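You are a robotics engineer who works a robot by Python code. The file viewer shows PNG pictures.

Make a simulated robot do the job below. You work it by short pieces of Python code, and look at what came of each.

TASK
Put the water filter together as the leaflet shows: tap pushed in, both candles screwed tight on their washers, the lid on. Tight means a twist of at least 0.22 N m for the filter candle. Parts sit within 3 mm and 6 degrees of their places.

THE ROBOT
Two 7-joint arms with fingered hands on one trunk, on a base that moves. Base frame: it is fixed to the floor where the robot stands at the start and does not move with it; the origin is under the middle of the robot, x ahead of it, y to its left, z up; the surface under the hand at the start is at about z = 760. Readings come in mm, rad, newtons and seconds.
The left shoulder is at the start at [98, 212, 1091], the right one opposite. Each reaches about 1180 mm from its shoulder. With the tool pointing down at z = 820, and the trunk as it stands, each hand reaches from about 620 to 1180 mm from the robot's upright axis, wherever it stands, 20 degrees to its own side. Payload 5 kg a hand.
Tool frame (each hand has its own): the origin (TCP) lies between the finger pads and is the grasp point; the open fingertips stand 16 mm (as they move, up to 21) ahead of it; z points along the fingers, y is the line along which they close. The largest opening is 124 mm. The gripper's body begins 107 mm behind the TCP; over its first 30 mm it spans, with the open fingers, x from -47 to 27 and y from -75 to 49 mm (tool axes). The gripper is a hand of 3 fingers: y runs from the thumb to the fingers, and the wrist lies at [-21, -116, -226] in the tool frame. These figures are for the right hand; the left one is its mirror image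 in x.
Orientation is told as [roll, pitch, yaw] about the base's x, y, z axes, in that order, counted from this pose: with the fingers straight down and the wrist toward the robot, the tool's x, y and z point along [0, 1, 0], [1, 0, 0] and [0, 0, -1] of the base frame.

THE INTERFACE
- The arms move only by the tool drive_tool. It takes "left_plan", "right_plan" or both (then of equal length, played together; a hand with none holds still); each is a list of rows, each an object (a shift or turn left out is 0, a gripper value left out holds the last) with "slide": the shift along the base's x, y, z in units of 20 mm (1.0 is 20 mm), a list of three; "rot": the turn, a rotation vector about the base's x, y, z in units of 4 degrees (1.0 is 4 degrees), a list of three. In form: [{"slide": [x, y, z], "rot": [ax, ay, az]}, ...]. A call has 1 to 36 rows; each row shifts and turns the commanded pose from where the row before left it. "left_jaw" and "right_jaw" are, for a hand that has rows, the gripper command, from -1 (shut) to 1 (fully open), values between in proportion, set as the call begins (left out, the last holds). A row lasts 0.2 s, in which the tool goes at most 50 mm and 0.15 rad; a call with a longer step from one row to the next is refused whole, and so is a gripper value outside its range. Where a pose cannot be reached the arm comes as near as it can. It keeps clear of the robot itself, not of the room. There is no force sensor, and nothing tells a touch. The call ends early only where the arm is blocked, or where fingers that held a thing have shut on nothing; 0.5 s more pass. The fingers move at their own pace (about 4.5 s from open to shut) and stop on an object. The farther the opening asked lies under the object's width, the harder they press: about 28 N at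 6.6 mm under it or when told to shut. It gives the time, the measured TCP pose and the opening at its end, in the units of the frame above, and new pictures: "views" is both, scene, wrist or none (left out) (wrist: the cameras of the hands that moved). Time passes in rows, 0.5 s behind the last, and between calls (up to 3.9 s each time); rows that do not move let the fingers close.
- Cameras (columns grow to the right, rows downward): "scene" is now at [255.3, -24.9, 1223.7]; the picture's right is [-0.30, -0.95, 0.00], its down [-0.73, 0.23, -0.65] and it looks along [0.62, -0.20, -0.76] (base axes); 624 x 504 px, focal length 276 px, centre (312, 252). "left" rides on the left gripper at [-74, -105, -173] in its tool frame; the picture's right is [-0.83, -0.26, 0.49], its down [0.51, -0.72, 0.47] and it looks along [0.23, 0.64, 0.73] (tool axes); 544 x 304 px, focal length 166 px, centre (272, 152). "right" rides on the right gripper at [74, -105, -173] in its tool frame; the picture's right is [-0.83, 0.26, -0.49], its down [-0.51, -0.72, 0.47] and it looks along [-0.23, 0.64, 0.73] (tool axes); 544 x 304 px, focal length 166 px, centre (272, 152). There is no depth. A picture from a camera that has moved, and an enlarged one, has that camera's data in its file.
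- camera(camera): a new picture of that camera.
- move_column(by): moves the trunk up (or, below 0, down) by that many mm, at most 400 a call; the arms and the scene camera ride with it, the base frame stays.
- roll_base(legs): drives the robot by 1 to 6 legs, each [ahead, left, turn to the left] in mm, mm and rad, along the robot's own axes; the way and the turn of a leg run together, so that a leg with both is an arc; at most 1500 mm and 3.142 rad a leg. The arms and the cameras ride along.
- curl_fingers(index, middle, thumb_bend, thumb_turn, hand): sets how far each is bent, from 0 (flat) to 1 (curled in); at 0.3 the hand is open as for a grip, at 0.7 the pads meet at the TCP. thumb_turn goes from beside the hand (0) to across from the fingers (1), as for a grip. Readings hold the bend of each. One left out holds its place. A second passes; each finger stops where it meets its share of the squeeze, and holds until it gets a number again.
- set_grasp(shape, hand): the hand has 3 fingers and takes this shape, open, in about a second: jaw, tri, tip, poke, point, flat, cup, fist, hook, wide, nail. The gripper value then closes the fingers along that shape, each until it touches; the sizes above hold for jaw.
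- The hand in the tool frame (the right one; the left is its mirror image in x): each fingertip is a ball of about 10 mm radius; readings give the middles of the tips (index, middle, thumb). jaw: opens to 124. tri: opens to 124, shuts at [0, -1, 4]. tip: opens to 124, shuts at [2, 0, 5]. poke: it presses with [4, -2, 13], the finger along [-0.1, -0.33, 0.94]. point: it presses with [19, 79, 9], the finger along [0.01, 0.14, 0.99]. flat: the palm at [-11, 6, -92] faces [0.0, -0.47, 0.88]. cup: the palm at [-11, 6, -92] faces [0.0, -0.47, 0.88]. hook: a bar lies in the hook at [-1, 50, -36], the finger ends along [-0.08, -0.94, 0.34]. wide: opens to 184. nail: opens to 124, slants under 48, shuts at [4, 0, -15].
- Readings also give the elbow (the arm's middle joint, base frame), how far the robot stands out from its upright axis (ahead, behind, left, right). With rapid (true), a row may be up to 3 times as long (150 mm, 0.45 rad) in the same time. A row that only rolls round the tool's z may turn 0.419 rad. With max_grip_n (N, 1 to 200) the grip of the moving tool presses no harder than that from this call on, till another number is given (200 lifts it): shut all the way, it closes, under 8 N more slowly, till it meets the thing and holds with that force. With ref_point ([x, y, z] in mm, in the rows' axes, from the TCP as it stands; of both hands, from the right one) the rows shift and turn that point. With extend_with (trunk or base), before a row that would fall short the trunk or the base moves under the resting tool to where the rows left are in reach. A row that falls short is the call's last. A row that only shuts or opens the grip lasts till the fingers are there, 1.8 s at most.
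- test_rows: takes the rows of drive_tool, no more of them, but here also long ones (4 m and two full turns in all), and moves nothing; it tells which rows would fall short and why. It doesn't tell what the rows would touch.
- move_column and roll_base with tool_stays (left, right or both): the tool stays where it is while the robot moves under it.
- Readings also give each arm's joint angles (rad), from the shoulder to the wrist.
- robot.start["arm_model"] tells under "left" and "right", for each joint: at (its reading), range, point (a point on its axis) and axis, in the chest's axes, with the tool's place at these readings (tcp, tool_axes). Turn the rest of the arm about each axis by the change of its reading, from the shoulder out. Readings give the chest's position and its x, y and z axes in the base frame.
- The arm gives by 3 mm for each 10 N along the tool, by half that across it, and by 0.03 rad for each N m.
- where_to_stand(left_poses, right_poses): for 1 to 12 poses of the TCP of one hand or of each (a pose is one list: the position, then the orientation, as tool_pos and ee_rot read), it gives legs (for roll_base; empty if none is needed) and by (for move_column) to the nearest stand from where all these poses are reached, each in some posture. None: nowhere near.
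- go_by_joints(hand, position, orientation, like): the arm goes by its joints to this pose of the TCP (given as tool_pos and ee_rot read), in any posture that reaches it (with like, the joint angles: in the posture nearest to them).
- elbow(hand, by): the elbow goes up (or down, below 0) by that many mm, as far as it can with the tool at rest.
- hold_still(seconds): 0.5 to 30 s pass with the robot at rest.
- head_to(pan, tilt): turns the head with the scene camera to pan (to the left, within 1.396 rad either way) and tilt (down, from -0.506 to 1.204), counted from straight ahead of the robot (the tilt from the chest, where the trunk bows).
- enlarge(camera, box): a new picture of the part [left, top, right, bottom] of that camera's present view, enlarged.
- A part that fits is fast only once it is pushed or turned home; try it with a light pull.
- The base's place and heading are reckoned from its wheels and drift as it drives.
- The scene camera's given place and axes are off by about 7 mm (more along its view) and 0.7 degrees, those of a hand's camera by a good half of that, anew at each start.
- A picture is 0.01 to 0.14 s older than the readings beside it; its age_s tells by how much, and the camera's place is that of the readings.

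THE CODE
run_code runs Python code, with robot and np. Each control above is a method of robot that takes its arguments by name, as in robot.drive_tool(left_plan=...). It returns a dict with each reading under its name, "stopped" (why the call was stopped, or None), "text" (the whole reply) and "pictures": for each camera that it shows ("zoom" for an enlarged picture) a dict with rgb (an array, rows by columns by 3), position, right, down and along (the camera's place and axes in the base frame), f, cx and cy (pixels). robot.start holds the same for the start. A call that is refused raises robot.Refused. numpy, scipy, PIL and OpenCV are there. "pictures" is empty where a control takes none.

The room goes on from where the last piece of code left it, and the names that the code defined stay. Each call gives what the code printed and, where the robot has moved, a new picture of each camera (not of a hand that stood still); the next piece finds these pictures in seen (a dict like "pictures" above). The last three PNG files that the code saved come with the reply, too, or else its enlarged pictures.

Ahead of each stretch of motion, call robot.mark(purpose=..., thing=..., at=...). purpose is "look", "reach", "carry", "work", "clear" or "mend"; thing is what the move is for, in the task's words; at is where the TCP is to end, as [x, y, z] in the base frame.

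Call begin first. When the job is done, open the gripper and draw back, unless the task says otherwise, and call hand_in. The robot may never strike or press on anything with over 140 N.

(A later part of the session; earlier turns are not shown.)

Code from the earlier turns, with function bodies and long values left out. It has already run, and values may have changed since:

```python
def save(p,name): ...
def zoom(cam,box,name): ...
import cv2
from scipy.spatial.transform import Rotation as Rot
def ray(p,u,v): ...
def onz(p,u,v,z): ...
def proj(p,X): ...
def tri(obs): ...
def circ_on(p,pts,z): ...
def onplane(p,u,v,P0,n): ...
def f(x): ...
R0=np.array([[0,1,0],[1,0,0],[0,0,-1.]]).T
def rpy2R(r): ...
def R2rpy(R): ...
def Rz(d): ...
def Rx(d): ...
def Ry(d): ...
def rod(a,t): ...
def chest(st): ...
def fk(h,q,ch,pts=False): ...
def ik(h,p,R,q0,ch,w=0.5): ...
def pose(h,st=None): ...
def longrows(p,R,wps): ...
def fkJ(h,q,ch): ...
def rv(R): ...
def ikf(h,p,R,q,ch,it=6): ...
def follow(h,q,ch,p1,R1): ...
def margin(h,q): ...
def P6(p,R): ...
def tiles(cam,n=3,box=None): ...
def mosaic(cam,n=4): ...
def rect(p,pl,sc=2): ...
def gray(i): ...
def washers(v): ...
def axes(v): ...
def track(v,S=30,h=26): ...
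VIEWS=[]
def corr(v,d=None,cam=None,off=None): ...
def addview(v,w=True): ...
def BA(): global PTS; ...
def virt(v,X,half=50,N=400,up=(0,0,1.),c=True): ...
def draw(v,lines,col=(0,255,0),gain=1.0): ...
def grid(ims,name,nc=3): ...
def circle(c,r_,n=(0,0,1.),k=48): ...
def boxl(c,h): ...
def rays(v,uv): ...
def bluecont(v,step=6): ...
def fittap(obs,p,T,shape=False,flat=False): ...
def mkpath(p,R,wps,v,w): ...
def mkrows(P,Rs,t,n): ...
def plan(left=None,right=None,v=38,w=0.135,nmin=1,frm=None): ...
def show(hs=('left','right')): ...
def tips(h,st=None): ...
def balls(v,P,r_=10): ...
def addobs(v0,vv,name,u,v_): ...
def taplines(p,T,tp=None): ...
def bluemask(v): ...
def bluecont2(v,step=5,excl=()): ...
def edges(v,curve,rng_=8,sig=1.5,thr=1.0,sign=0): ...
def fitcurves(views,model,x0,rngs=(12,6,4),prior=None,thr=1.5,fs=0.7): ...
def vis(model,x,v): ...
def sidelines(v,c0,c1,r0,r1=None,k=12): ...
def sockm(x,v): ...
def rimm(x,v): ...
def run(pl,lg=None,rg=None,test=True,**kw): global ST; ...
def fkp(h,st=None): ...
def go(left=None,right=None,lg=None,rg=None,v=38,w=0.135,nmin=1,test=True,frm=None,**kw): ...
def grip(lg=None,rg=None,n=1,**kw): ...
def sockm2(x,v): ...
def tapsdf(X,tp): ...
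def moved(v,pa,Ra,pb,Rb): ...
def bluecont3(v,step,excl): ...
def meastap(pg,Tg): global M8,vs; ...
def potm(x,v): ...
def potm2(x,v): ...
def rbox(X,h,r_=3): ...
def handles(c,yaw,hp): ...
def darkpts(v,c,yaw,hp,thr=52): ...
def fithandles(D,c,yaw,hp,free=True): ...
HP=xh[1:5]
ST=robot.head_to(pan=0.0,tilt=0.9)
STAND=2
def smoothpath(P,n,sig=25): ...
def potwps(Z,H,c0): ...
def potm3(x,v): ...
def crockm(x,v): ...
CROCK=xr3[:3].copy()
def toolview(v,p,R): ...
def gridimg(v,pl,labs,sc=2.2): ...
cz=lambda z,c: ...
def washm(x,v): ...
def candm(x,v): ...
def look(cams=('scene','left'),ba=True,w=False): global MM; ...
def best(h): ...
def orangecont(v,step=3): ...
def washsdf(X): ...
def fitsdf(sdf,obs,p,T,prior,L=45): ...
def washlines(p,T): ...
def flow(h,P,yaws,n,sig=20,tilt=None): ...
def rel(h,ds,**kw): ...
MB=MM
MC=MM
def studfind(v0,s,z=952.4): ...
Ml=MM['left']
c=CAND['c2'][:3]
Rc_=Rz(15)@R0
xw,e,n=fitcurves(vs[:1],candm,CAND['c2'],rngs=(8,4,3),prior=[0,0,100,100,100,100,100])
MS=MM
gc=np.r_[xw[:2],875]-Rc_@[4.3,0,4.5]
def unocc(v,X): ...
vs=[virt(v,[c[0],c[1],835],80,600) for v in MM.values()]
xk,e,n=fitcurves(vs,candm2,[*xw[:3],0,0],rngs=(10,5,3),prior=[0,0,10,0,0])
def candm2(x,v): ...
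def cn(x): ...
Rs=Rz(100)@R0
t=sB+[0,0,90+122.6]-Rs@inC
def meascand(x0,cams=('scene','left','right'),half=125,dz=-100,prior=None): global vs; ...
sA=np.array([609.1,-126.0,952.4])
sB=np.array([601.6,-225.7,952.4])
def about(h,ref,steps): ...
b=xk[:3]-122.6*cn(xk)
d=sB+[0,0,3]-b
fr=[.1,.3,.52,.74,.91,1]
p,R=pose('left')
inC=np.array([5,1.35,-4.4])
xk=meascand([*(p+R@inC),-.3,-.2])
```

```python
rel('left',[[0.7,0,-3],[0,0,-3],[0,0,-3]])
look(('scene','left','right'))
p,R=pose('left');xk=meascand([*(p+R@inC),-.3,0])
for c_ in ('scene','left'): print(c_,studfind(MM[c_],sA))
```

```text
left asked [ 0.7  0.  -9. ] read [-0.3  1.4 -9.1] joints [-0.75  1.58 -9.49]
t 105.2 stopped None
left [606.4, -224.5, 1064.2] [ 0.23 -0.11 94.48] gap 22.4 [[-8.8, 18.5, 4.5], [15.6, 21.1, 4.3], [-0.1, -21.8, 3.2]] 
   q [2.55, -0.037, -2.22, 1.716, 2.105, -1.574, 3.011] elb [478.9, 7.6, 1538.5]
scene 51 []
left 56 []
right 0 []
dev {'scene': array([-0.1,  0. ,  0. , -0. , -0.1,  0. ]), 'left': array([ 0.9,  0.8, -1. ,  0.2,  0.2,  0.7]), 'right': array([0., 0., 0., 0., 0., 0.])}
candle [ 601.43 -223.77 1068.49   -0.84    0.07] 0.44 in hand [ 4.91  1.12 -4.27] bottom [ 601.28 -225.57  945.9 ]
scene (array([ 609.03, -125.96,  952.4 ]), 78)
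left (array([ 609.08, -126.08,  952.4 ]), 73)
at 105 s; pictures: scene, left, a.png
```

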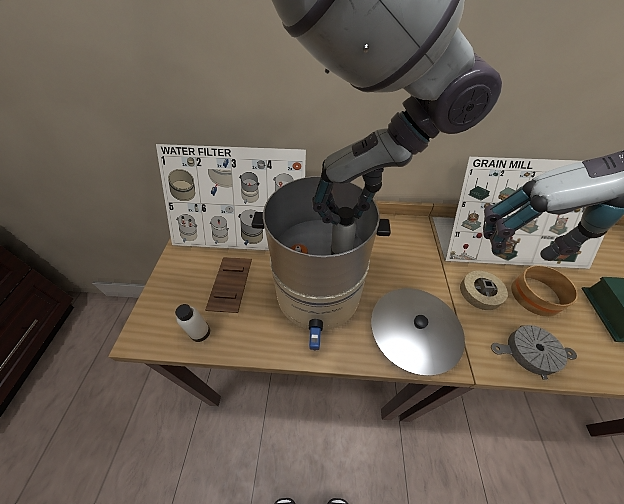

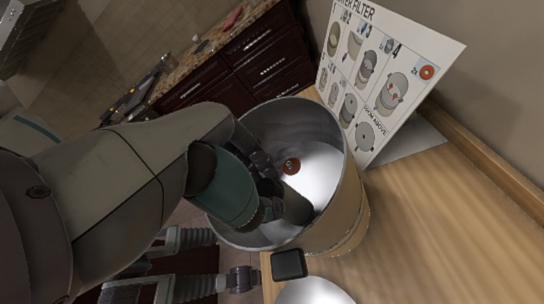

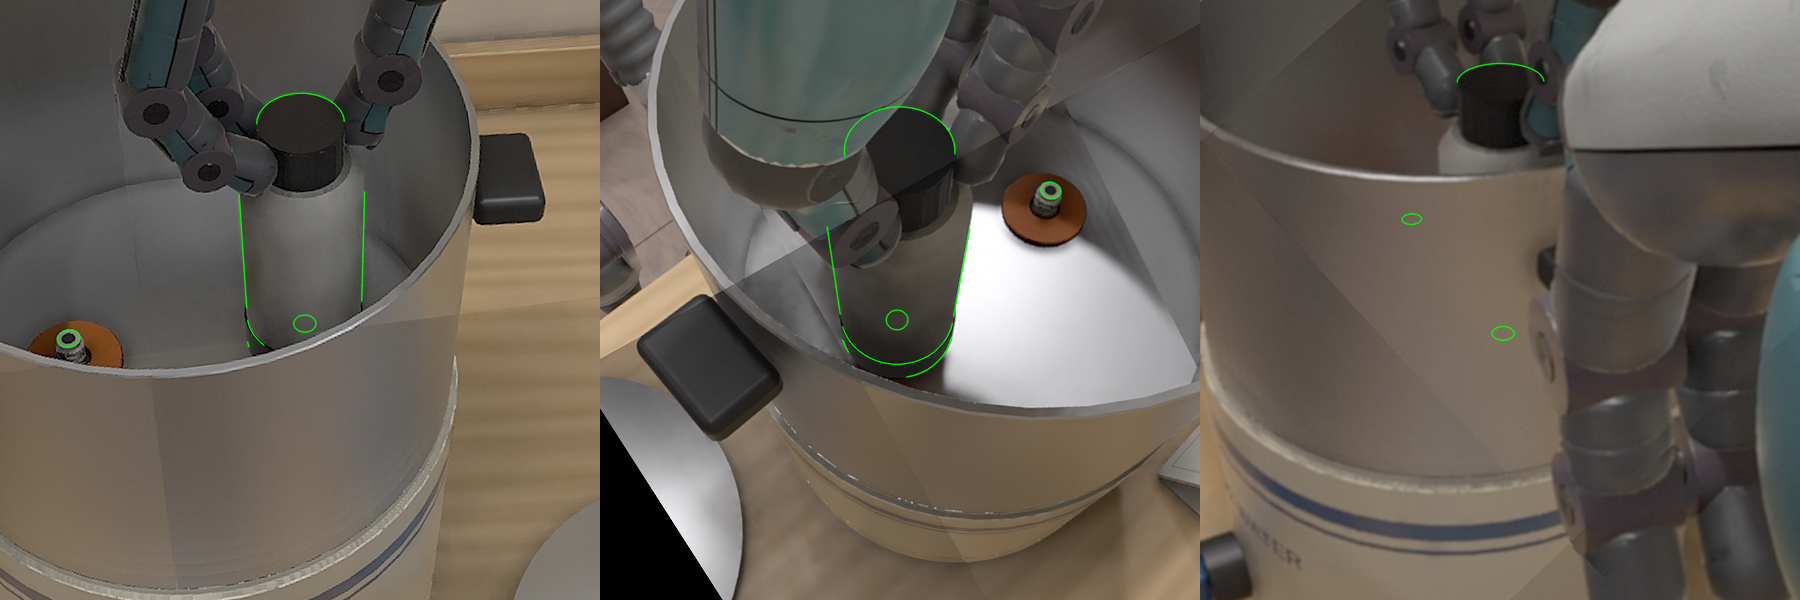

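```python
rel('left',[[0,-1.2,-2.5],[0,0,-2.5]])
look(('scene','left','right'))
p,R=pose('left');xk=meascand([*(p+R@inC),-.3,0])
for c_ in ('scene','left'): print(c_,studfind(MM[c_],sA))
```

```text
left asked [ 0.  -1.2 -5. ] read [-0.5 -1.8 -1.3] joints [-1.24 -0.63 -1.08]
t 106.1 stopped None
left [605.9, -226.3, 1062.9] [ 0.11  0.06 94.31] gap 22.7 [[-8.8, 18.5, 4.5], [15.6, 21.1, 4.3], [-0.1, -21.8, 3.2]] 
   q [2.553, -0.045, -2.231, 1.714, 2.112, -1.562, 3.005] elb [476.7, 4.1, 1535.2]
scene 51 []
left 56 []
right 0 []
dev {'scene': array([-0.1,  0. ,  0. , -0. , -0.1,  0. ]), 'left': array([-0.1, -0.1,  0.1, -0.1,  0.2, -0.1]), 'right': array([0., 0., 0., 0., 0., 0.])}
candle [ 601.13 -225.38 1067.38    0.01    0.24] 0.44 in hand [ 4.7   1.28 -4.47] bottom [ 600.62 -225.36  944.78]
scene (array([ 608.74, -125.58,  952.4 ]), 78)
left (array([ 608.79, -125.65,  952.4 ]), 70)
at 106 s; pictures: scene, a.png
```

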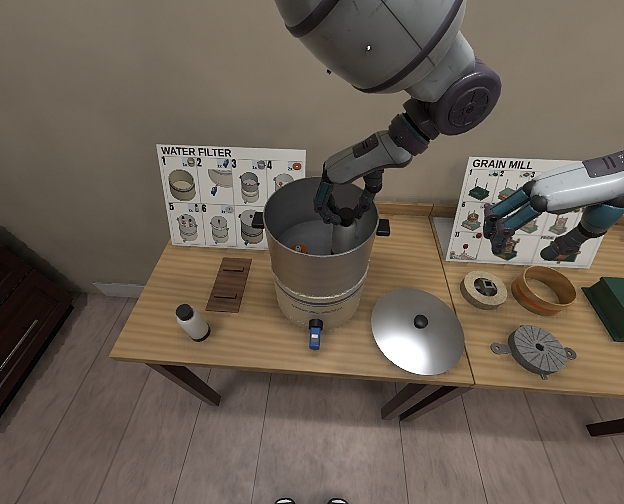

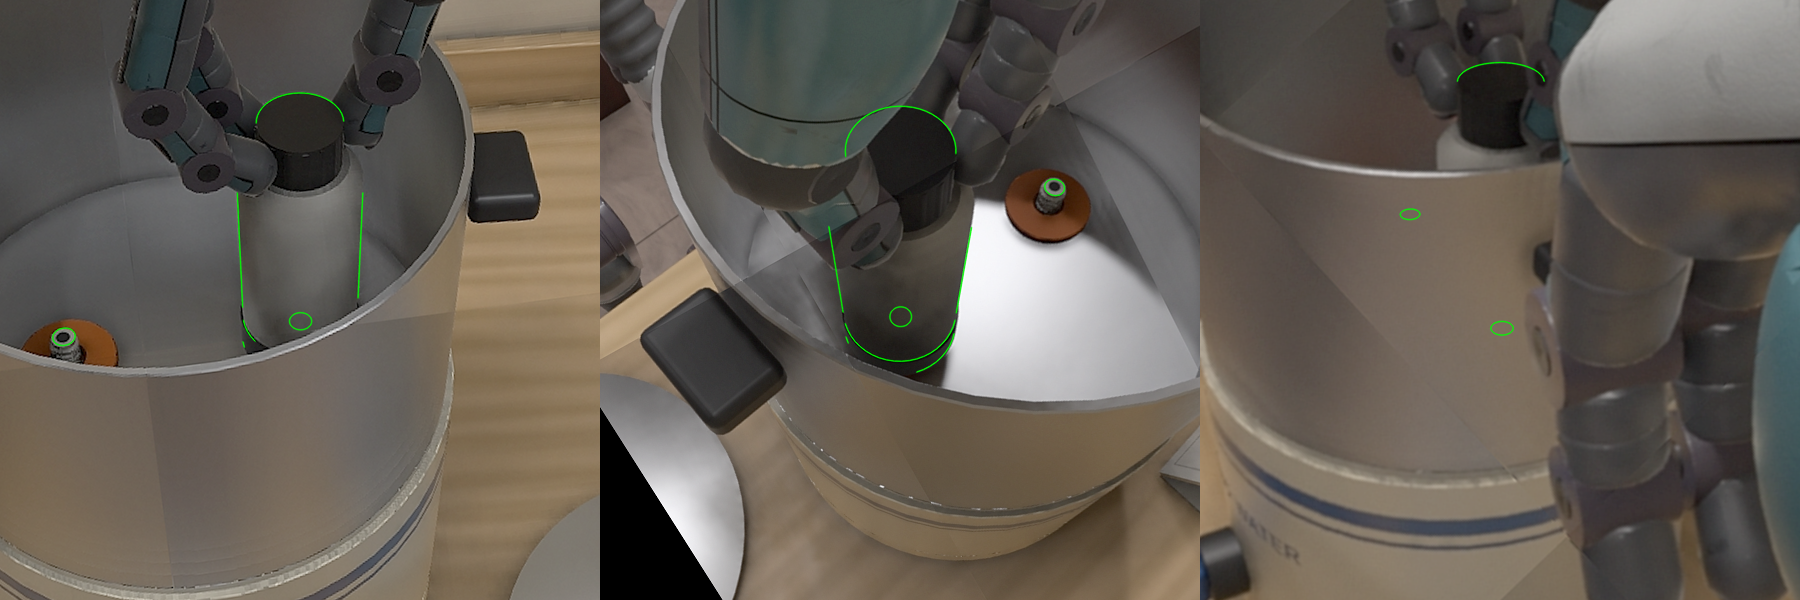

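```python
def zoomat(cam,X):
    v=robot.camera(camera=cam)['pictures'][cam];v.update(cam=cam,stand=STAND);u,w=proj(corr(v),X);H,W=v['rgb'].shape[:2]
    hw,hh=(52,42) if cam=='scene' else (51,28.5)
    u=np.clip(u,hw,W-hw);w=np.clip(w,hh,H-hh)
    z=robot.enlarge(camera=cam,box=[round(u-hw),round(w-hh),round(u-hw)+int(2*hw),round(w-hh)+int(2*hh)])['pictures']['zoom'];z.update(cam=cam,stand=STAND,st=ST);return z
def capm(x,v):
    c=x[:3];e=(v['position']-c)[:2];o=circle(c,16,k=90);b=circle(c-[0,0,20],16,k=90);t=((o-c)[:,:2]@e)/np.linalg.norm(e)/16
    return [(o,True),(b,t>0.2)]
REC=[]
def record(s):
    p,R=pose('left');c=p+R@inC
    zs={k:zoomat(k,c-[0,0,18]) for k in ('scene','right','left')}
    vv=[virt(zs[k],np.r_[s[:2],1052],42,500) for k in zs]
    x,e,n=fitcurves(vv[:2],capm,c,rngs=(10,6,4),thr=.5)
    o=sA if s is sB else sB
    REC.append(dict(st=ST,zs=zs,cap=x,yaw=np.degrees(ST['left_ee_rot'][2])))
    print('cap',x,e,'tcp z',p[2],round(fkp('left')[0][2],1),'hand axis',c)
    hv=zoomat('scene',CROCK+[-8,-126,103]);REC[-1]['hv']=virt(hv,CROCK+[-8,-126,103],42,500)
    grid([draw(v,vis(capm,x,v),gain=2) for v in vv]+[draw(REC[-1]['hv'],handles(np.r_[CROCK[:2],1068.5],86.3,HP))],'a.png',4);return x
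record(sB)
def screw(ang,dz,dxy=(0,0),step=8.3,**kw):
    p,R=pose('left');n=int(np.ceil(abs(ang)/step))+1;wt=np.ones(n);wt[0]=wt[-1]=.5;f=np.cumsum(wt)/wt.sum()
    run(about('left',p+R@inC,[([dxy[0]*min(1,3*k),dxy[1]*min(1,3*k),dz*k],ang*k) for k in f]),**kw)
robot.mark(purpose='work',thing='filter candle',at=[float(sB[0]),float(sB[1]),1056.])
screw(-160,-1.0,(0.4,-0.2))
record(sB)
```

```text
cap [ 601.41 -225.39 1067.36] 0.53 tcp z 1062.9 1063.2 hand axis [ 600.82 -225.32 1067.31]
left asked [-9.79 -0.04 -1.  ] read [-9.7 -0.6 -0.2] joints [-9.5  -1.29 -1.06]
t 110.9 stopped None
left [596.2, -226.9, 1062.7] [  0.11   0.17 -65.72] gap 24.2 [[-8.3, 18.0, 5.8], [15.6, 21.1, 4.3], [-1.5, -21.4, 2.8]] 
   q [2.473, 0.524, -2.166, 2.089, 1.538, -0.48, 0.435] elb [453.9, 265.9, 1481.3]
cap [ 601.38 -225.47 1066.62] 0.56 tcp z 1062.7 1062.2 hand axis [ 601.31 -226.09 1067.11]
at 111 s; pictures: scene, left, a.png
```

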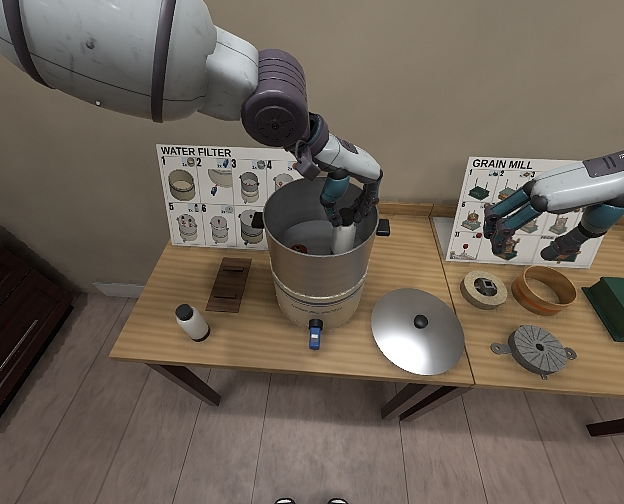

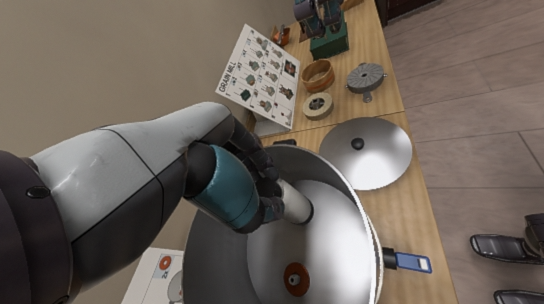

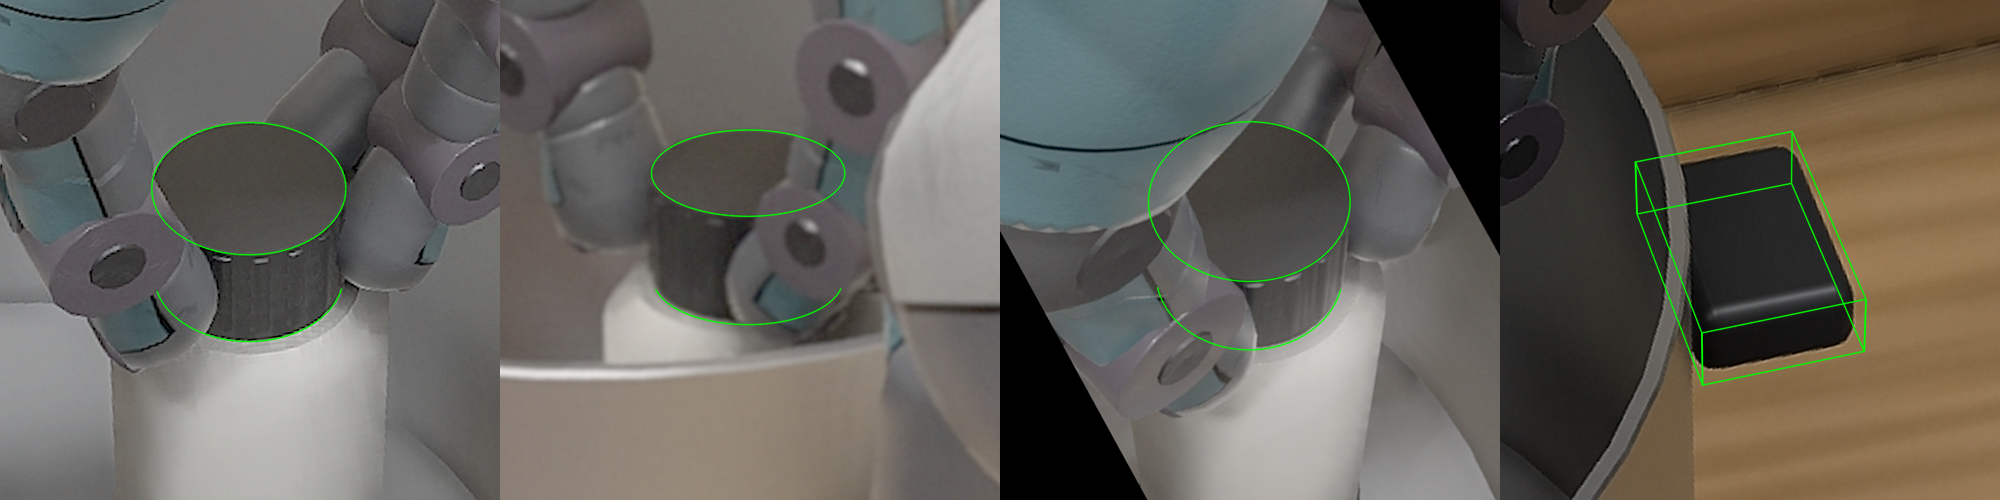

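```python
screw(-165,-0.8)
record(sB)
def unwrap(v0,c,r_,z0,z1,a0,span=80,sc=4,zs=6):
    v=corr(v0);A,Z=np.meshgrid(np.radians(a0+np.arange(-span,span,1/sc)),np.arange(z0,z1,-1/zs))
    q=proj(v,c+np.stack([r_*np.cos(A),r_*np.sin(A),Z],-1))-.5
    return cv2.remap(v['rgb'],q[...,0].astype(np.float32),q[...,1].astype(np.float32),cv2.INTER_CUBIC)
def handview(r_):
    v=r_['zs']['left'];p,R=pose('left',r_['st']);return virt(v,p+R@[5,1.3,6],24,400)
grid([draw(handview(r_),[],gain=2.4) for r_ in REC[-3:]],'b.png')
```

```text
left asked [ 9.84  2.91 -0.8 ] read [10.4  4.2 -1.9] joints [ 9.19  3.54 -0.7 ]
t 115.4 stopped None
left [606.6, -222.7, 1060.8] [  0.17  -0.06 129.2 ] gap 24.1 [[-9.0, 19.2, 4.8], [14.8, 21.1, 4.2], [-1.5, -21.4, 2.8]] 
   q [2.162, 0.145, -1.827, 1.562, 2.079, -1.925, -2.644] elb [540.1, 90.7, 1375.5]
cap [ 601.23 -225.25 1066.08] 0.82 tcp z 1060.8 1061.4 hand axis [ 601.89 -224.81 1065.22]
at 115 s; pictures: scene, left, a.png, b.png
```

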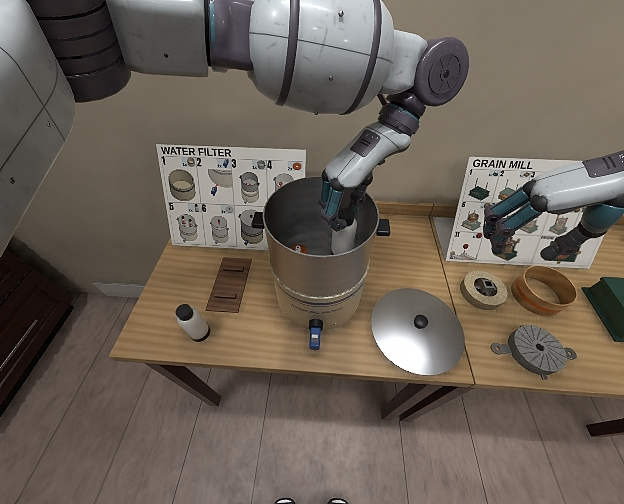

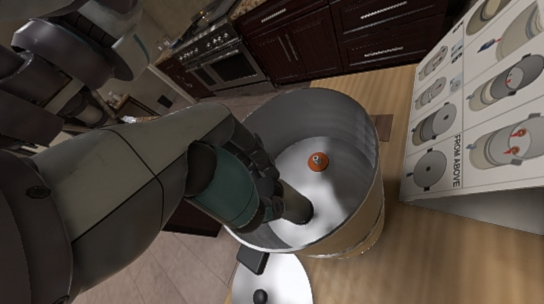

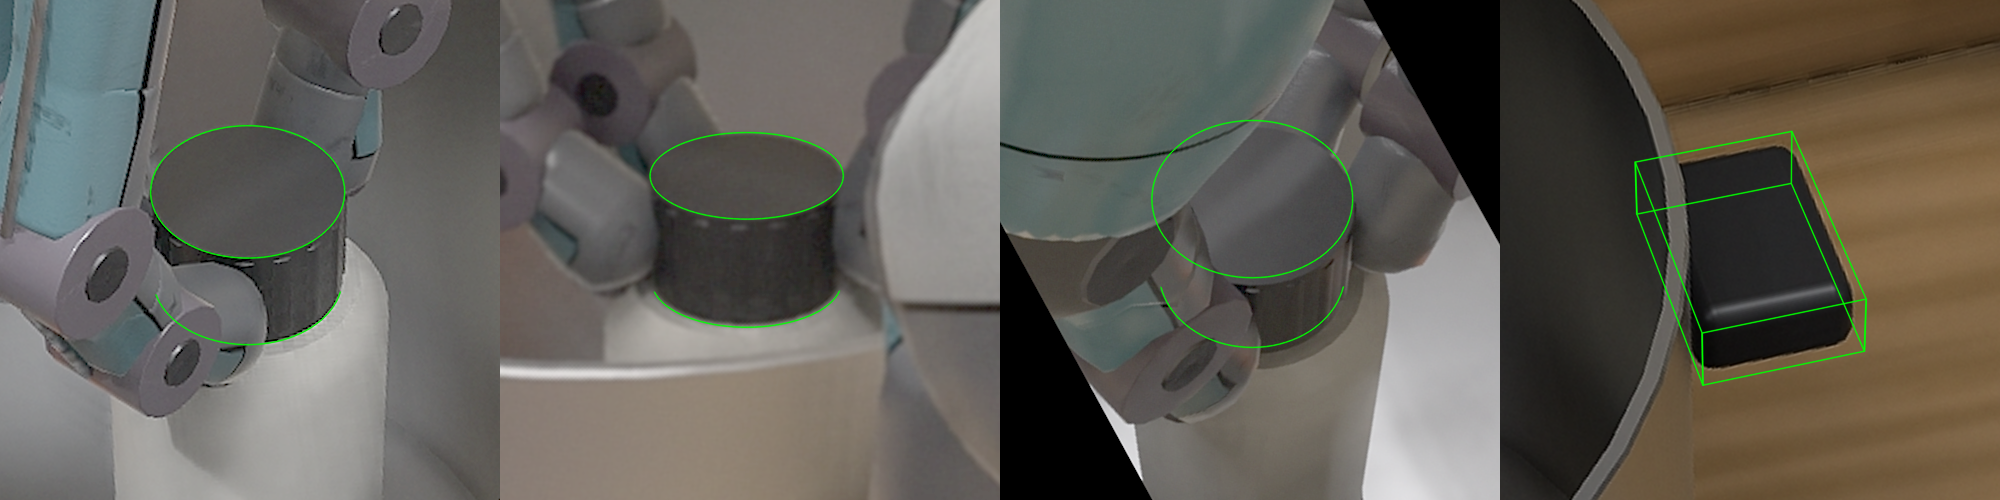

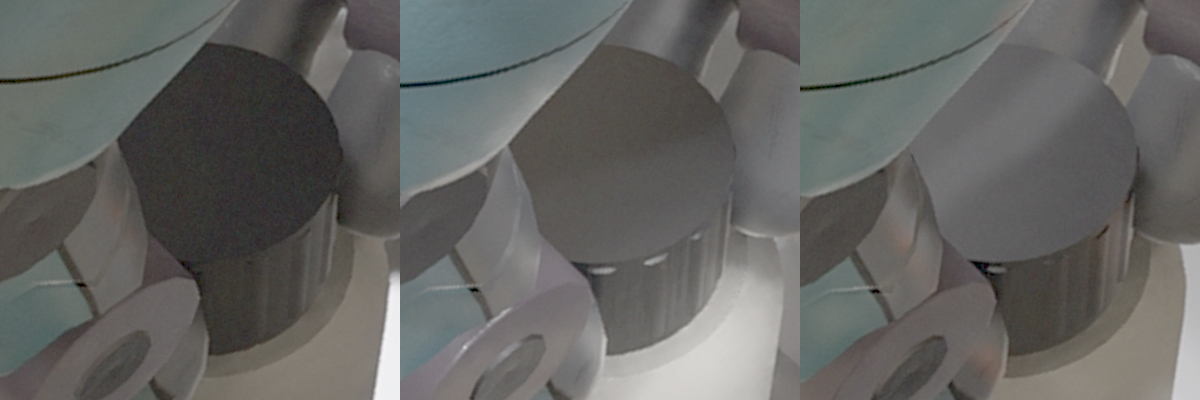

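```python
look(('scene','left','right'))
LV=[v for v in VIEWS if v['cam']=='left' and 'st' in v and v['st']['clock']>100]+[MC['left'],Ml,MB['left']]
obs=[];
for v0 in LV:
    s_,q_=studfind(v0,sA);v=virt(v0,sA-[0,0,14],35,400);v['position']=v['position']+sA-s_;obs.append(v)
def washtop(x,v):
    o=circle(x[:3],x[3],k=72);e=(v['position']-x[:3])[:2];t=((o-x[:3])[:,:2]@e)/np.linalg.norm(e)/21
    return [(o,t<0),(circle(x[:3]-[0,0,x[4]],x[3],k=72),t>0.2)]
xw,e,n=fitcurves(obs,washtop,[*sA[:2],937.5,21,3.5],rngs=(9,5,3));print(xw,e)
grid([draw(v,vis(washtop,xw,v),gain=1.5) for v in obs],'b.png',4)
print('stud tri',tri([(corr(v0),*proj(corr(v0),studfind(v0,sA)[0])) for v0 in LV[:3]+[MC['left'],MS['scene']]]))
p,R=pose('left');xk=meascand([*(p+R@inC),0,0])
```

```text
scene 51 []
left 35 []
right 2 []
dev {'scene': array([ 0. ,  0. , -0. , -0. , -0.1,  0. ]), 'left': array([-0.6,  0.2,  0.5,  0.5, -0.2,  0.3]), 'right': array([-0.2,  0.1,  0.1, -0.5, -0.7, -0.4])}
[ 609.09 -126.46  938.53   20.79    3.58] 0.67
stud tri (array([ 608.75, -125.48,  951.68]), [0.1, 0.2, 0.2, 1.1, 0.7])
candle [ 601.49 -225.21 1065.55   -0.03    0.08] 0.42 in hand [ 5.56  1.29 -4.73] bottom [ 601.33 -225.28  942.95]
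at 115 s; pictures: b.png, a.png
```

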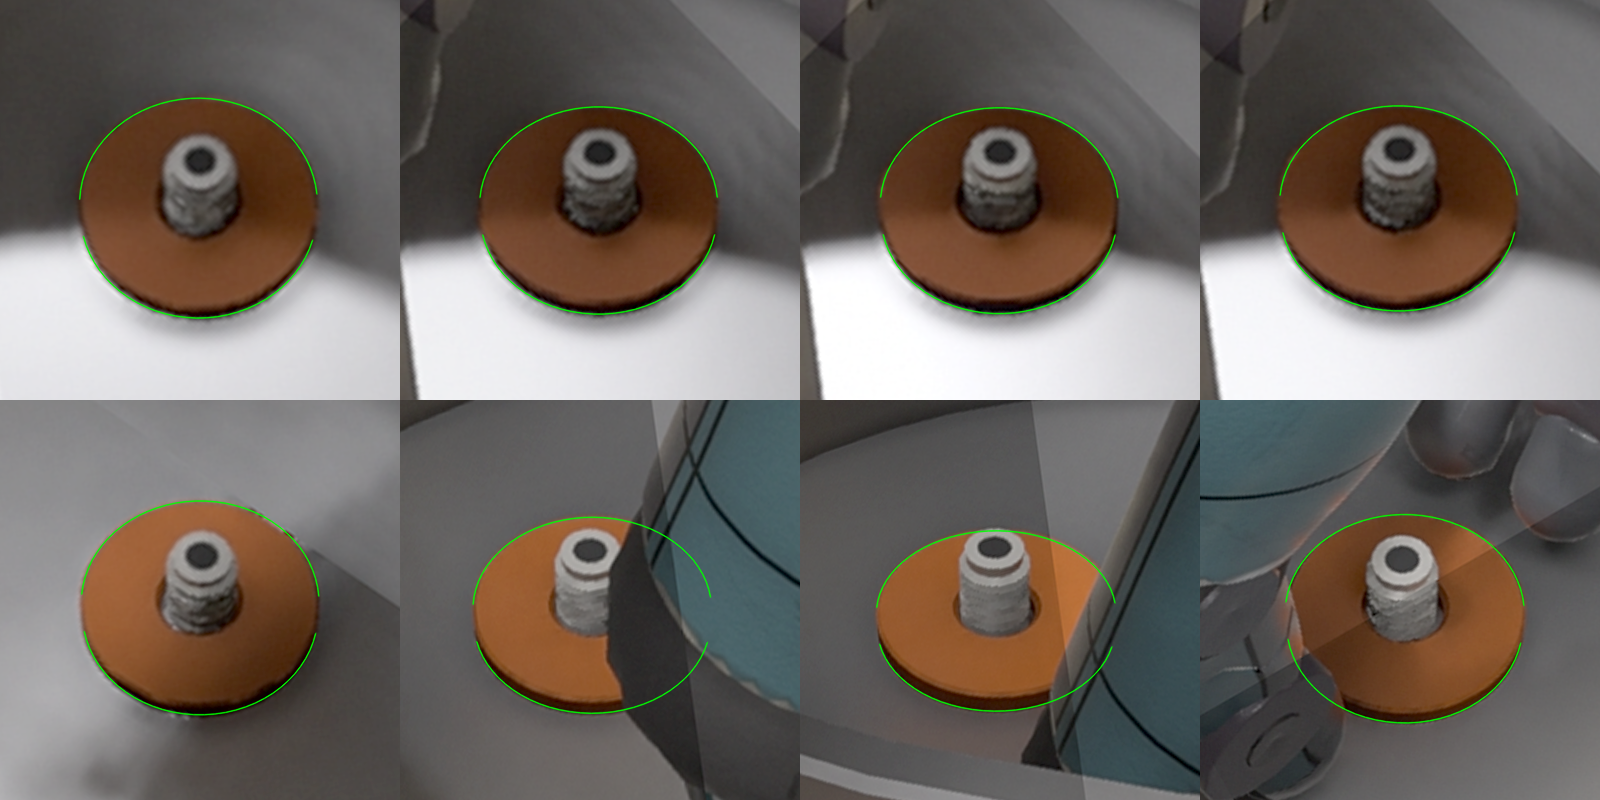

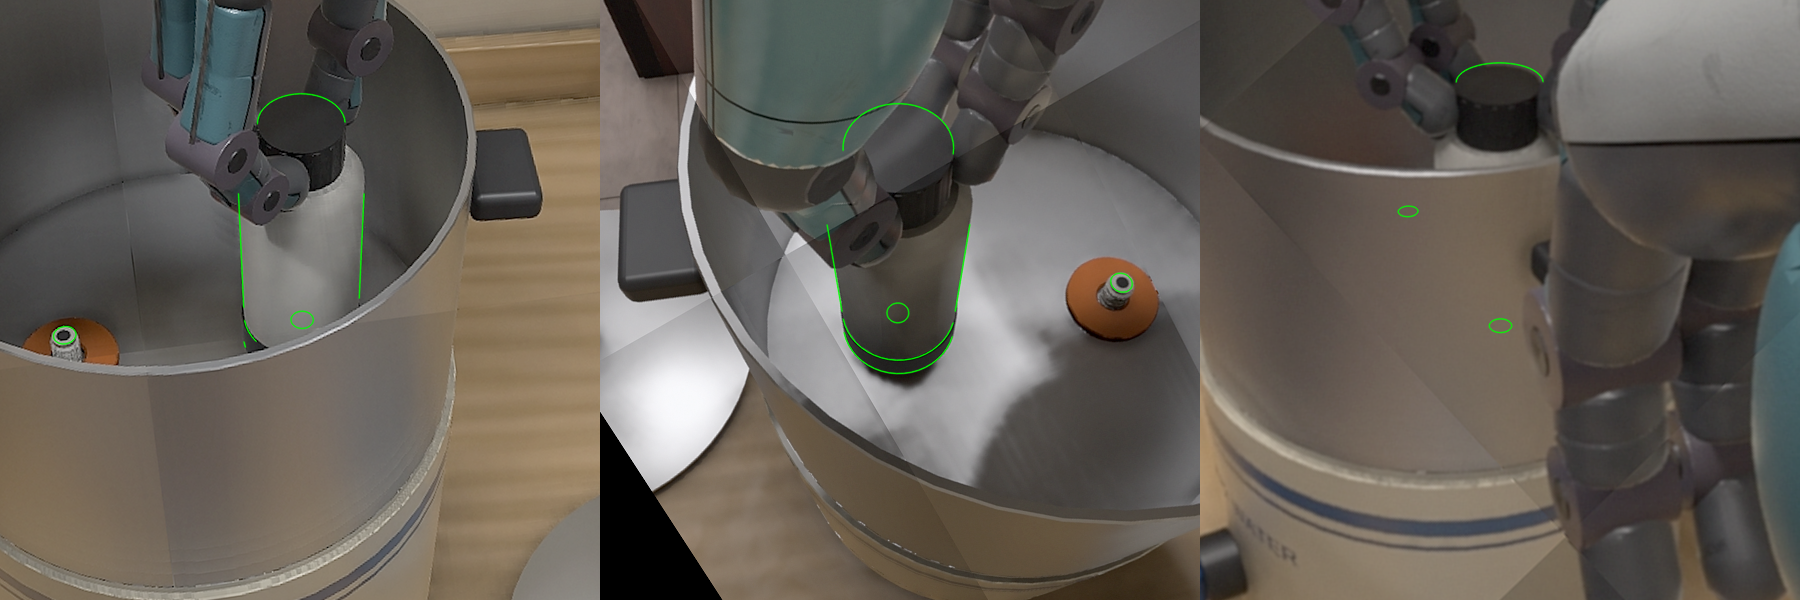

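```python
run({'left_plan':[{'slide':[0,0,3.5/20]},{},{}]},lg=37)
record(sB)
print((tips('left')-REC[-1]['cap']),np.linalg.norm((tips('left')-REC[-1]['cap'])[:,:2],axis=1))
```

```text
left asked [0.  0.  3.5] read [ 0.5 -0.9  3.8] joints [0.95 0.44 2.57]
t 116.5 stopped None
left [607.1, -223.6, 1064.6] [ -0.06   0.   129.32] gap 35.0 [[-9.5, 27.2, 5.9], [15.2, 29.3, 5.1], [-0.7, -28.2, 2.9]] 
   q [2.164, 0.147, -1.824, 1.562, 2.08, -1.927, -2.639] elb [540.6, 90.4, 1376.4]
cap [ 601.5  -226.15 1067.85] 1.51 tcp z 1064.6 1064.0 hand axis [ 602.37 -225.73 1068.99]
[[ -4.28  29.61  -9.14]
 [-24.72  15.59  -8.36]
 [ 24.01 -18.82  -6.15]] [29.92 29.23 30.51]
at 116 s; pictures: scene, left, a.png
```

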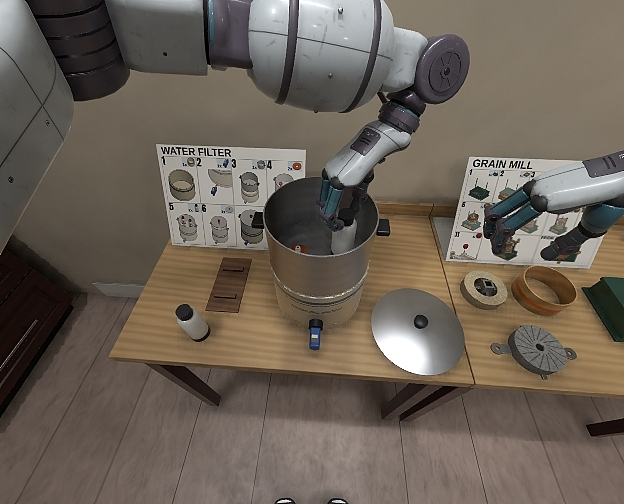

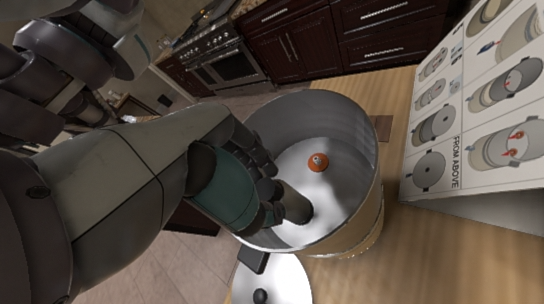

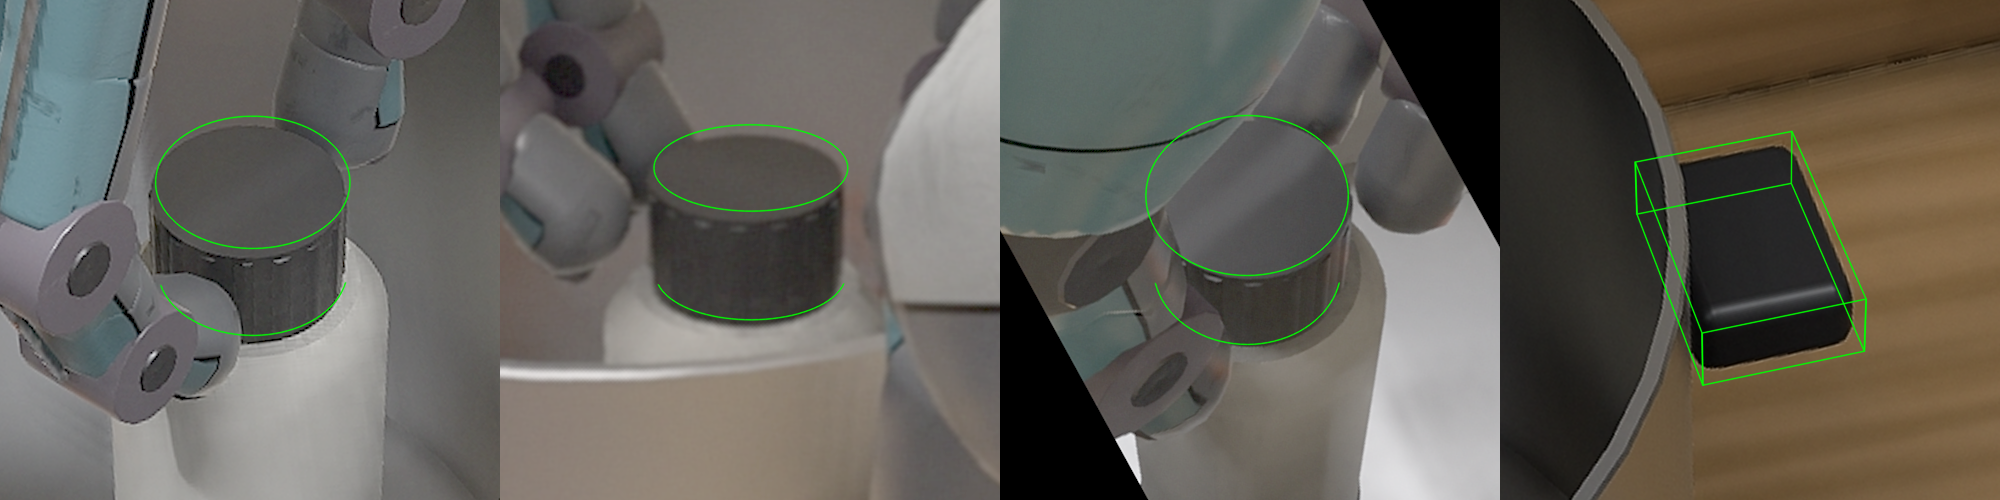

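```python
REC[-1]['cap']=REC[-2]['cap']
def record(s,c0=None,quiet=False):
    p,R=pose('left');c=p+R@inC;c0=REC[-1]['cap'] if c0 is None else c0
    zs={k:zoomat(k,np.r_[s[:2],1047]) for k in ('scene','right','left')}
    vv=[virt(zs[k],np.r_[s[:2],1052],42,500) for k in zs]
    x,e,n=min([fitcurves(vv[:2],capm,c0+[0,0,dz],rngs=(6,4,4),thr=.5) for dz in (0,-.8,-1.6,-2.4)],key=lambda a:a[1]-a[2]/1000)
    REC.append(dict(st=ST,zs=zs,cap=x,yaw=np.degrees(ST['left_ee_rot'][2])))
    hv=zoomat('scene',CROCK+[-8,-126,103]);REC[-1]['hv']=virt(hv,CROCK+[-8,-126,103],42,500)
    g=lambda v:cv2.cvtColor(v['rgb'],cv2.COLOR_RGB2GRAY)
    cc=cv2.matchTemplate(g(REC[-1]['hv']),g(REC[0]['hv'])[135:385,215:370],cv2.TM_CCOEFF_NORMED);j,i=np.unravel_index(cc.argmax(),cc.shape)
    print('cap',x,e,'tcp z',p[2],round(fkp('left')[0][2],1),'hand axis',c,'handle shift px',i-215,j-135,'pot turn deg',round(-(j-135)/5.95/.68/126*57.3,2))
    grid([draw(v,vis(capm,x,v),gain=2) for v in vv]+[draw(REC[-1]['hv'],handles(np.r_[CROCK[:2],1068.5],86.3,HP))],'a.png',4);return x
def screw(ang,dz,dxy=(0,0),step=8.55,**kw):
    p,R=pose('left');n=int(np.ceil(abs(ang)/step))+1;wt=np.ones(n);wt[0]=wt[-1]=.5;f=np.cumsum(wt)/wt.sum()
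    run(about('left',p+R@inC,[([dxy[0]*min(1,3*k),dxy[1]*min(1,3*k),dz*k],ang*k) for k in f]),**kw)
def offs():
    p,R=best('left');return REC[-1]['cap']-(p+R@inC)
inC=np.array([4.6,1.2,-4.4])
d=offs();print(d)
screw(299,d[2],d[:2]*.7)
print(offs())
grip(lg=0,max_grip_n=12)
record(sB)
```

```text
[-1.03  0.12 -2.63]
left asked [-1.21 -4.72 -2.63] read [-0.9 -5.3 -4.9] joints [ 1.   -6.12 -2.67]
t 124.7 stopped None
left [606.2, -228.9, 1059.7] [ 0.34  0.11 68.3 ] gap 38.2 [[-7.7, 27.9, 4.2], [15.2, 27.1, 6.0], [0.6, -28.6, 3.1]] 
   q [2.4, 0.096, -2.021, 1.857, 1.698, -1.698, 2.803] elb [512.6, 66.9, 1477.5]
[-1.6   1.03  1.13]
left asked [0 0 0] read [ 0.5 -0.3  0.6] joints [-0.42  0.8   0.5 ]
t 126.2 stopped None
left [606.7, -229.2, 1060.3] [ 0.34 -0.11 68.07] gap 24.5 [[-8.9, 18.1, 5.0], [14.5, 21.7, 5.2], [-0.9, -22.4, 2.9]] 
   q [2.402, 0.094, -2.023, 1.857, 1.698, -1.7, 2.798] elb [510.9, 66.7, 1480.2]
cap [ 601.49 -225.32 1065.89] 0.45 tcp z 1060.3 1061.8 hand axis [ 602.9  -226.39 1064.73] handle shift px -1 -1 pot turn deg 0.11
at 126 s; pictures: scene, left, a.png
```

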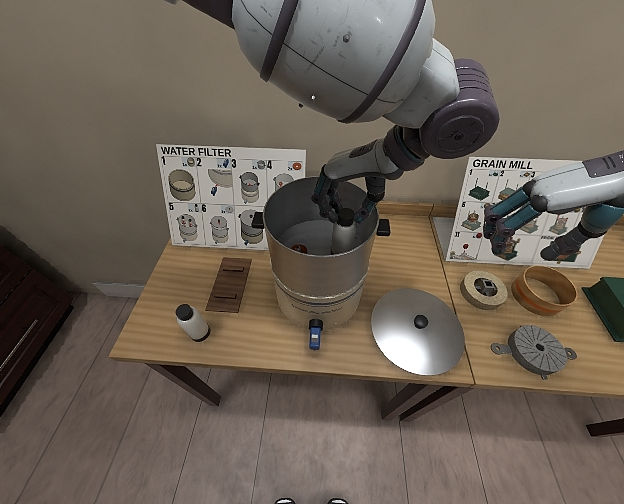

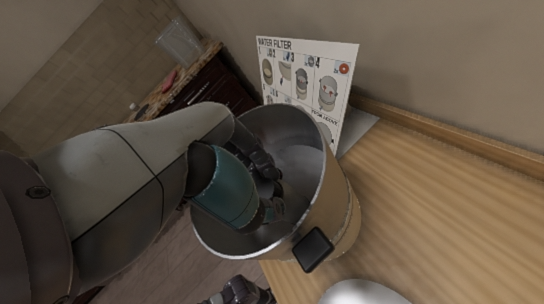

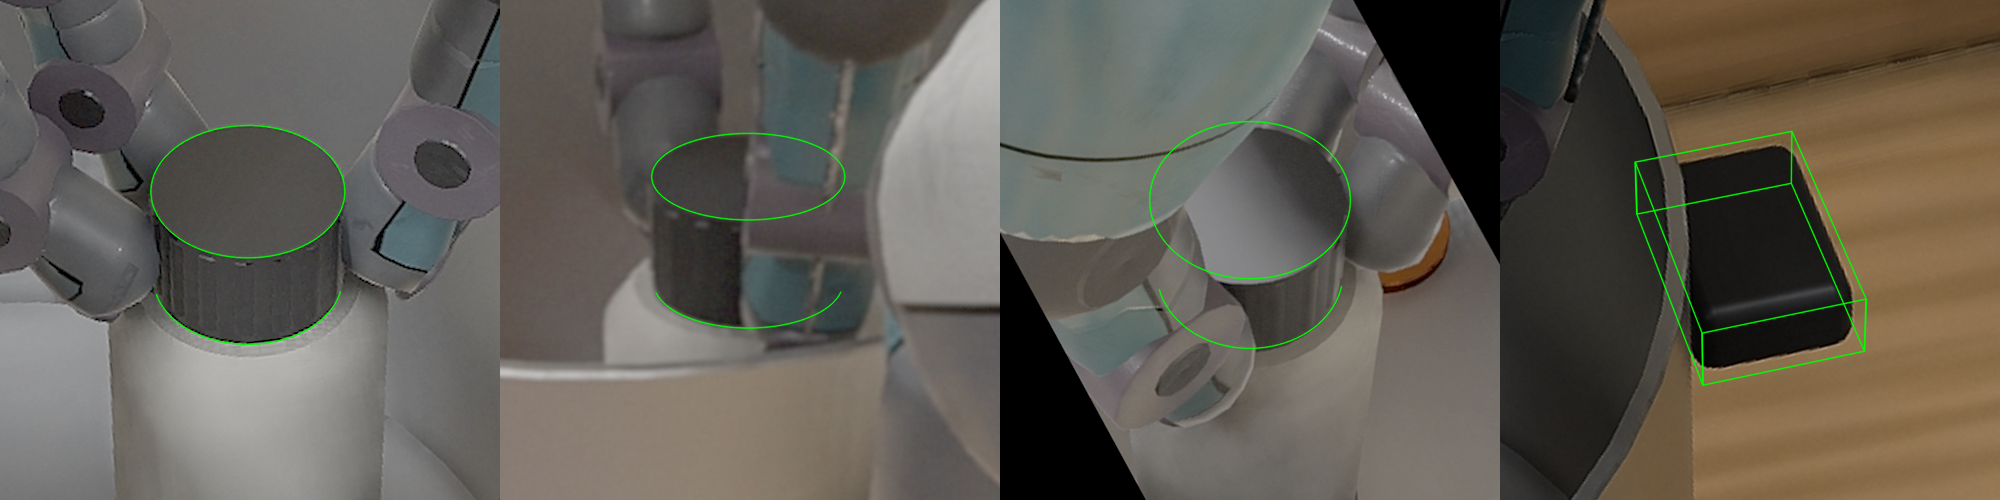

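```python
screw(-299,-3.0,(-0.7,0.4))
record(sB)
grid([draw(handview(r_),[],gain=2.4) for r_ in REC[-2:]],'b.png')
```

```text
left asked [-0.2   5.17 -3.  ] read [-1.6  6.4 -1.5] joints [-2.24  5.58 -3.98]
t 133.9 stopped None
left [605.1, -222.8, 1058.8] [  0.17  -0.06 129.49] gap 24.9 [[-9.0, 18.0, 3.3], [15.7, 21.8, 5.0], [-0.9, -22.4, 2.9]] 
   q [2.159, 0.147, -1.829, 1.566, 2.079, -1.918, -2.635] elb [541.4, 89.2, 1374.9]
cap [ 600.66 -226.03 1064.66] 0.35 tcp z 1058.8 1057.9 hand axis [ 600.8  -224.79 1063.21] handle shift px 6 3 pot turn deg -0.34
at 134 s; pictures: scene, left, a.png, b.png
```

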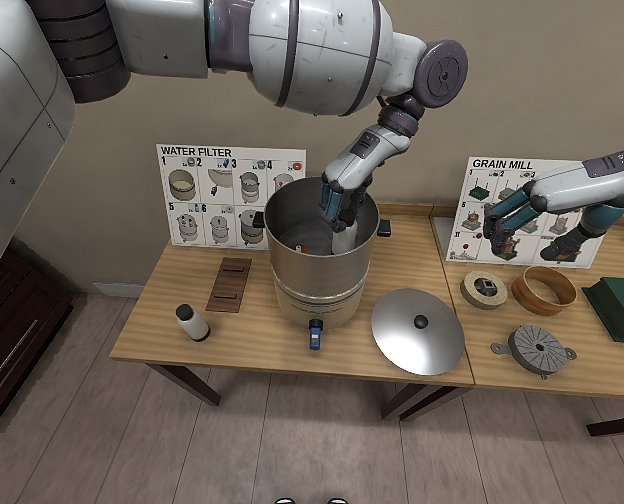

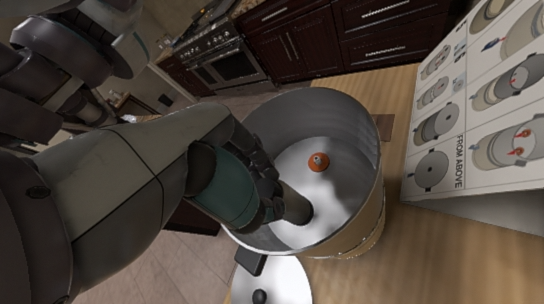

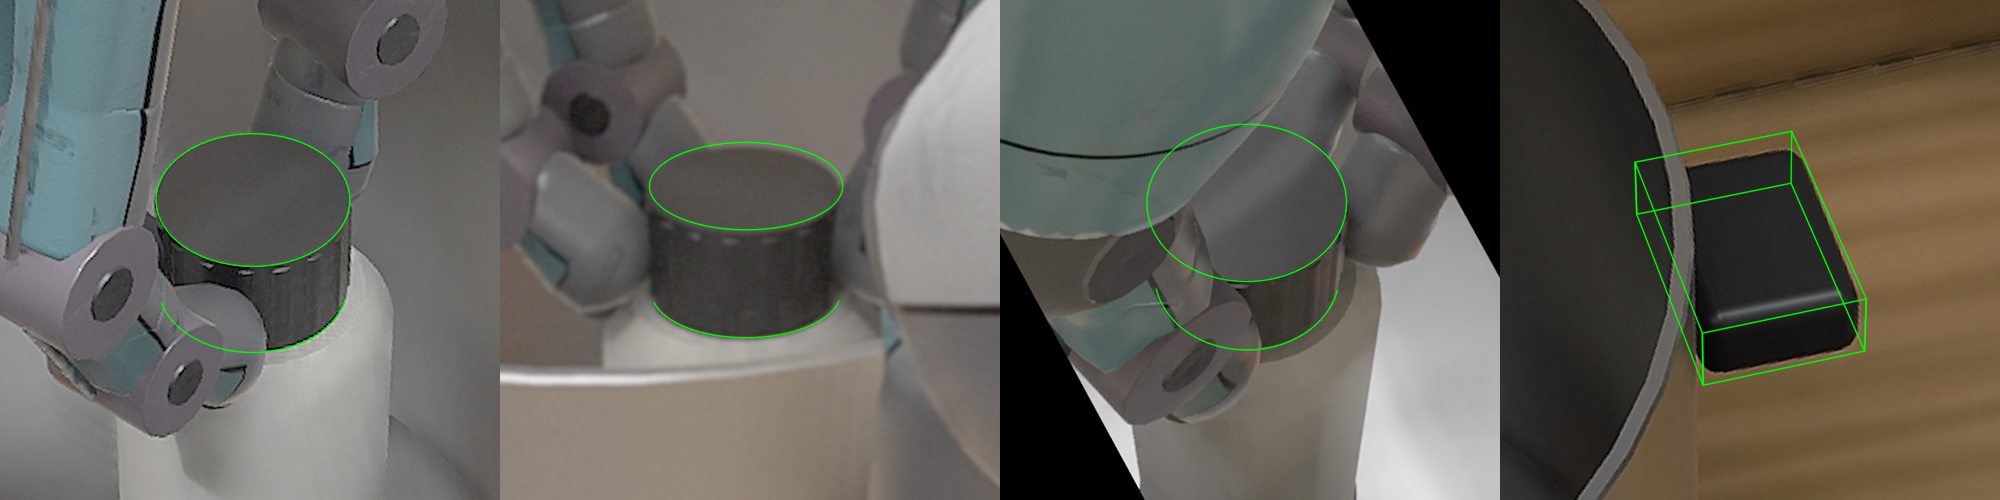

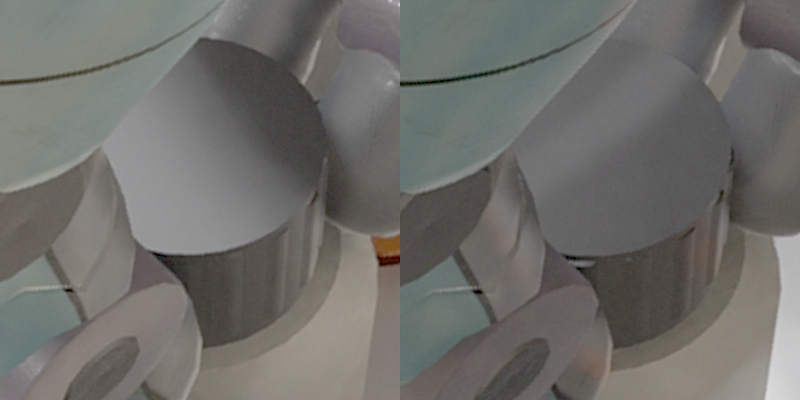

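```python
def regrip(s,ang=299,force=12):
    grip(lg=37,n=2)
    d=offs();screw(ang,d[2],d[:2]*.7);d=offs();print('off',d)
    run({'left_plan':[{'slide':(d*[.6,.6,0]/20).tolist()},{}]},lg=0,max_grip_n=force)
    record(s)
def stroke(s,ax,ang=-299,dz=-2.3):
    d=ax[:2]-REC[-1]['cap'][:2];screw(ang,dz,d*.7);record(s)
axB=np.array([601.5,-225.5])
regrip(sB);stroke(sB,axB)
def ribs(r_,cam='scene'):
    v=r_['zs'][cam];c=r_['cap'];e=corr(v)['position']-c;a0=np.degrees(np.arctan2(e[1],e[0]))
    return unwrap(v,c,16.3,2,-12,round(a0),70,4,8)
grid([np.clip(255*(ribs(r_,c_)/255.)**(1/2.5),0,255).astype(np.uint8) for r_ in REC for c_ in ('scene','right')],'b.png',2)
```

```text
left asked [0 0 0] read [ 0.3 -1.6 -2.6] joints [ 1.71 -0.89 -2.28]
t 135.3 stopped None
left [605.4, -224.4, 1056.2] [ -0.06   0.11 129.49] gap 39.1 [[-8.2, 27.9, 4.6], [16.3, 27.8, 5.2], [-0.8, -29.9, 2.9]] 
   q [2.157, 0.147, -1.831, 1.567, 2.075, -1.913, -2.634] elb [541.4, 89.2, 1374.9]
left asked [-1.03 -4.77  4.38] read [-1.4 -4.9  3.4] joints [-2.08 -4.6   3.25]
t 143.6 stopped None
left [604.0, -229.3, 1059.6] [-0.23  0.29 68.18] gap 39.1 [[-8.2, 27.9, 4.6], [16.3, 27.8, 5.2], [-0.8, -29.9, 2.9]] 
   q [2.398, 0.103, -2.014, 1.869, 1.689, -1.7, 2.812] elb [514.0, 71.5, 1476.0]
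off [ 0.47 -0.04  1.07]
left asked [ 0.28 -0.02  0.  ] read [-0.2  0.  -0.3] joints [-0.13 -0.1   0.03]
t 145.4 stopped None
left [603.8, -229.3, 1059.3] [ 0.    0.11 68.12] gap 25.9 [[-8.3, 20.1, 3.1], [14.6, 21.0, 4.6], [-0.1, -23.7, 3.0]] 
   q [2.398, 0.103, -2.014, 1.869, 1.689, -1.7, 2.81] elb [511.6, 71.4, 1478.1]
cap [ 601.24 -226.27 1064.16] 0.49 tcp z 1059.3 1058.9 hand axis [ 599.98 -226.46 1063.7 ] handle shift px 6 3 pot turn deg -0.34
left asked [ 0.7   5.34 -2.3 ] read [ 0.4  5.9 -1.3] joints [ 0.9   5.43 -0.51]
t 153.0 stopped None
left [604.2, -223.4, 1058.0] [  0.57   0.   129.26] gap 23.8 [[-8.9, 18.5, 5.0], [16.0, 20.6, 5.2], [-0.9, -22.8, 3.2]] 
   q [2.155, 0.148, -1.827, 1.566, 2.079, -1.92, -2.642] elb [539.8, 93.7, 1375.2]
cap [ 601.37 -224.67 1062.36] 0.74 tcp z 1058.0 1058.3 hand axis [ 599.91 -225.35 1062.45] handle shift px -2 8 pot turn deg -0.9
at 153 s; pictures: scene, a.png, b.png
```

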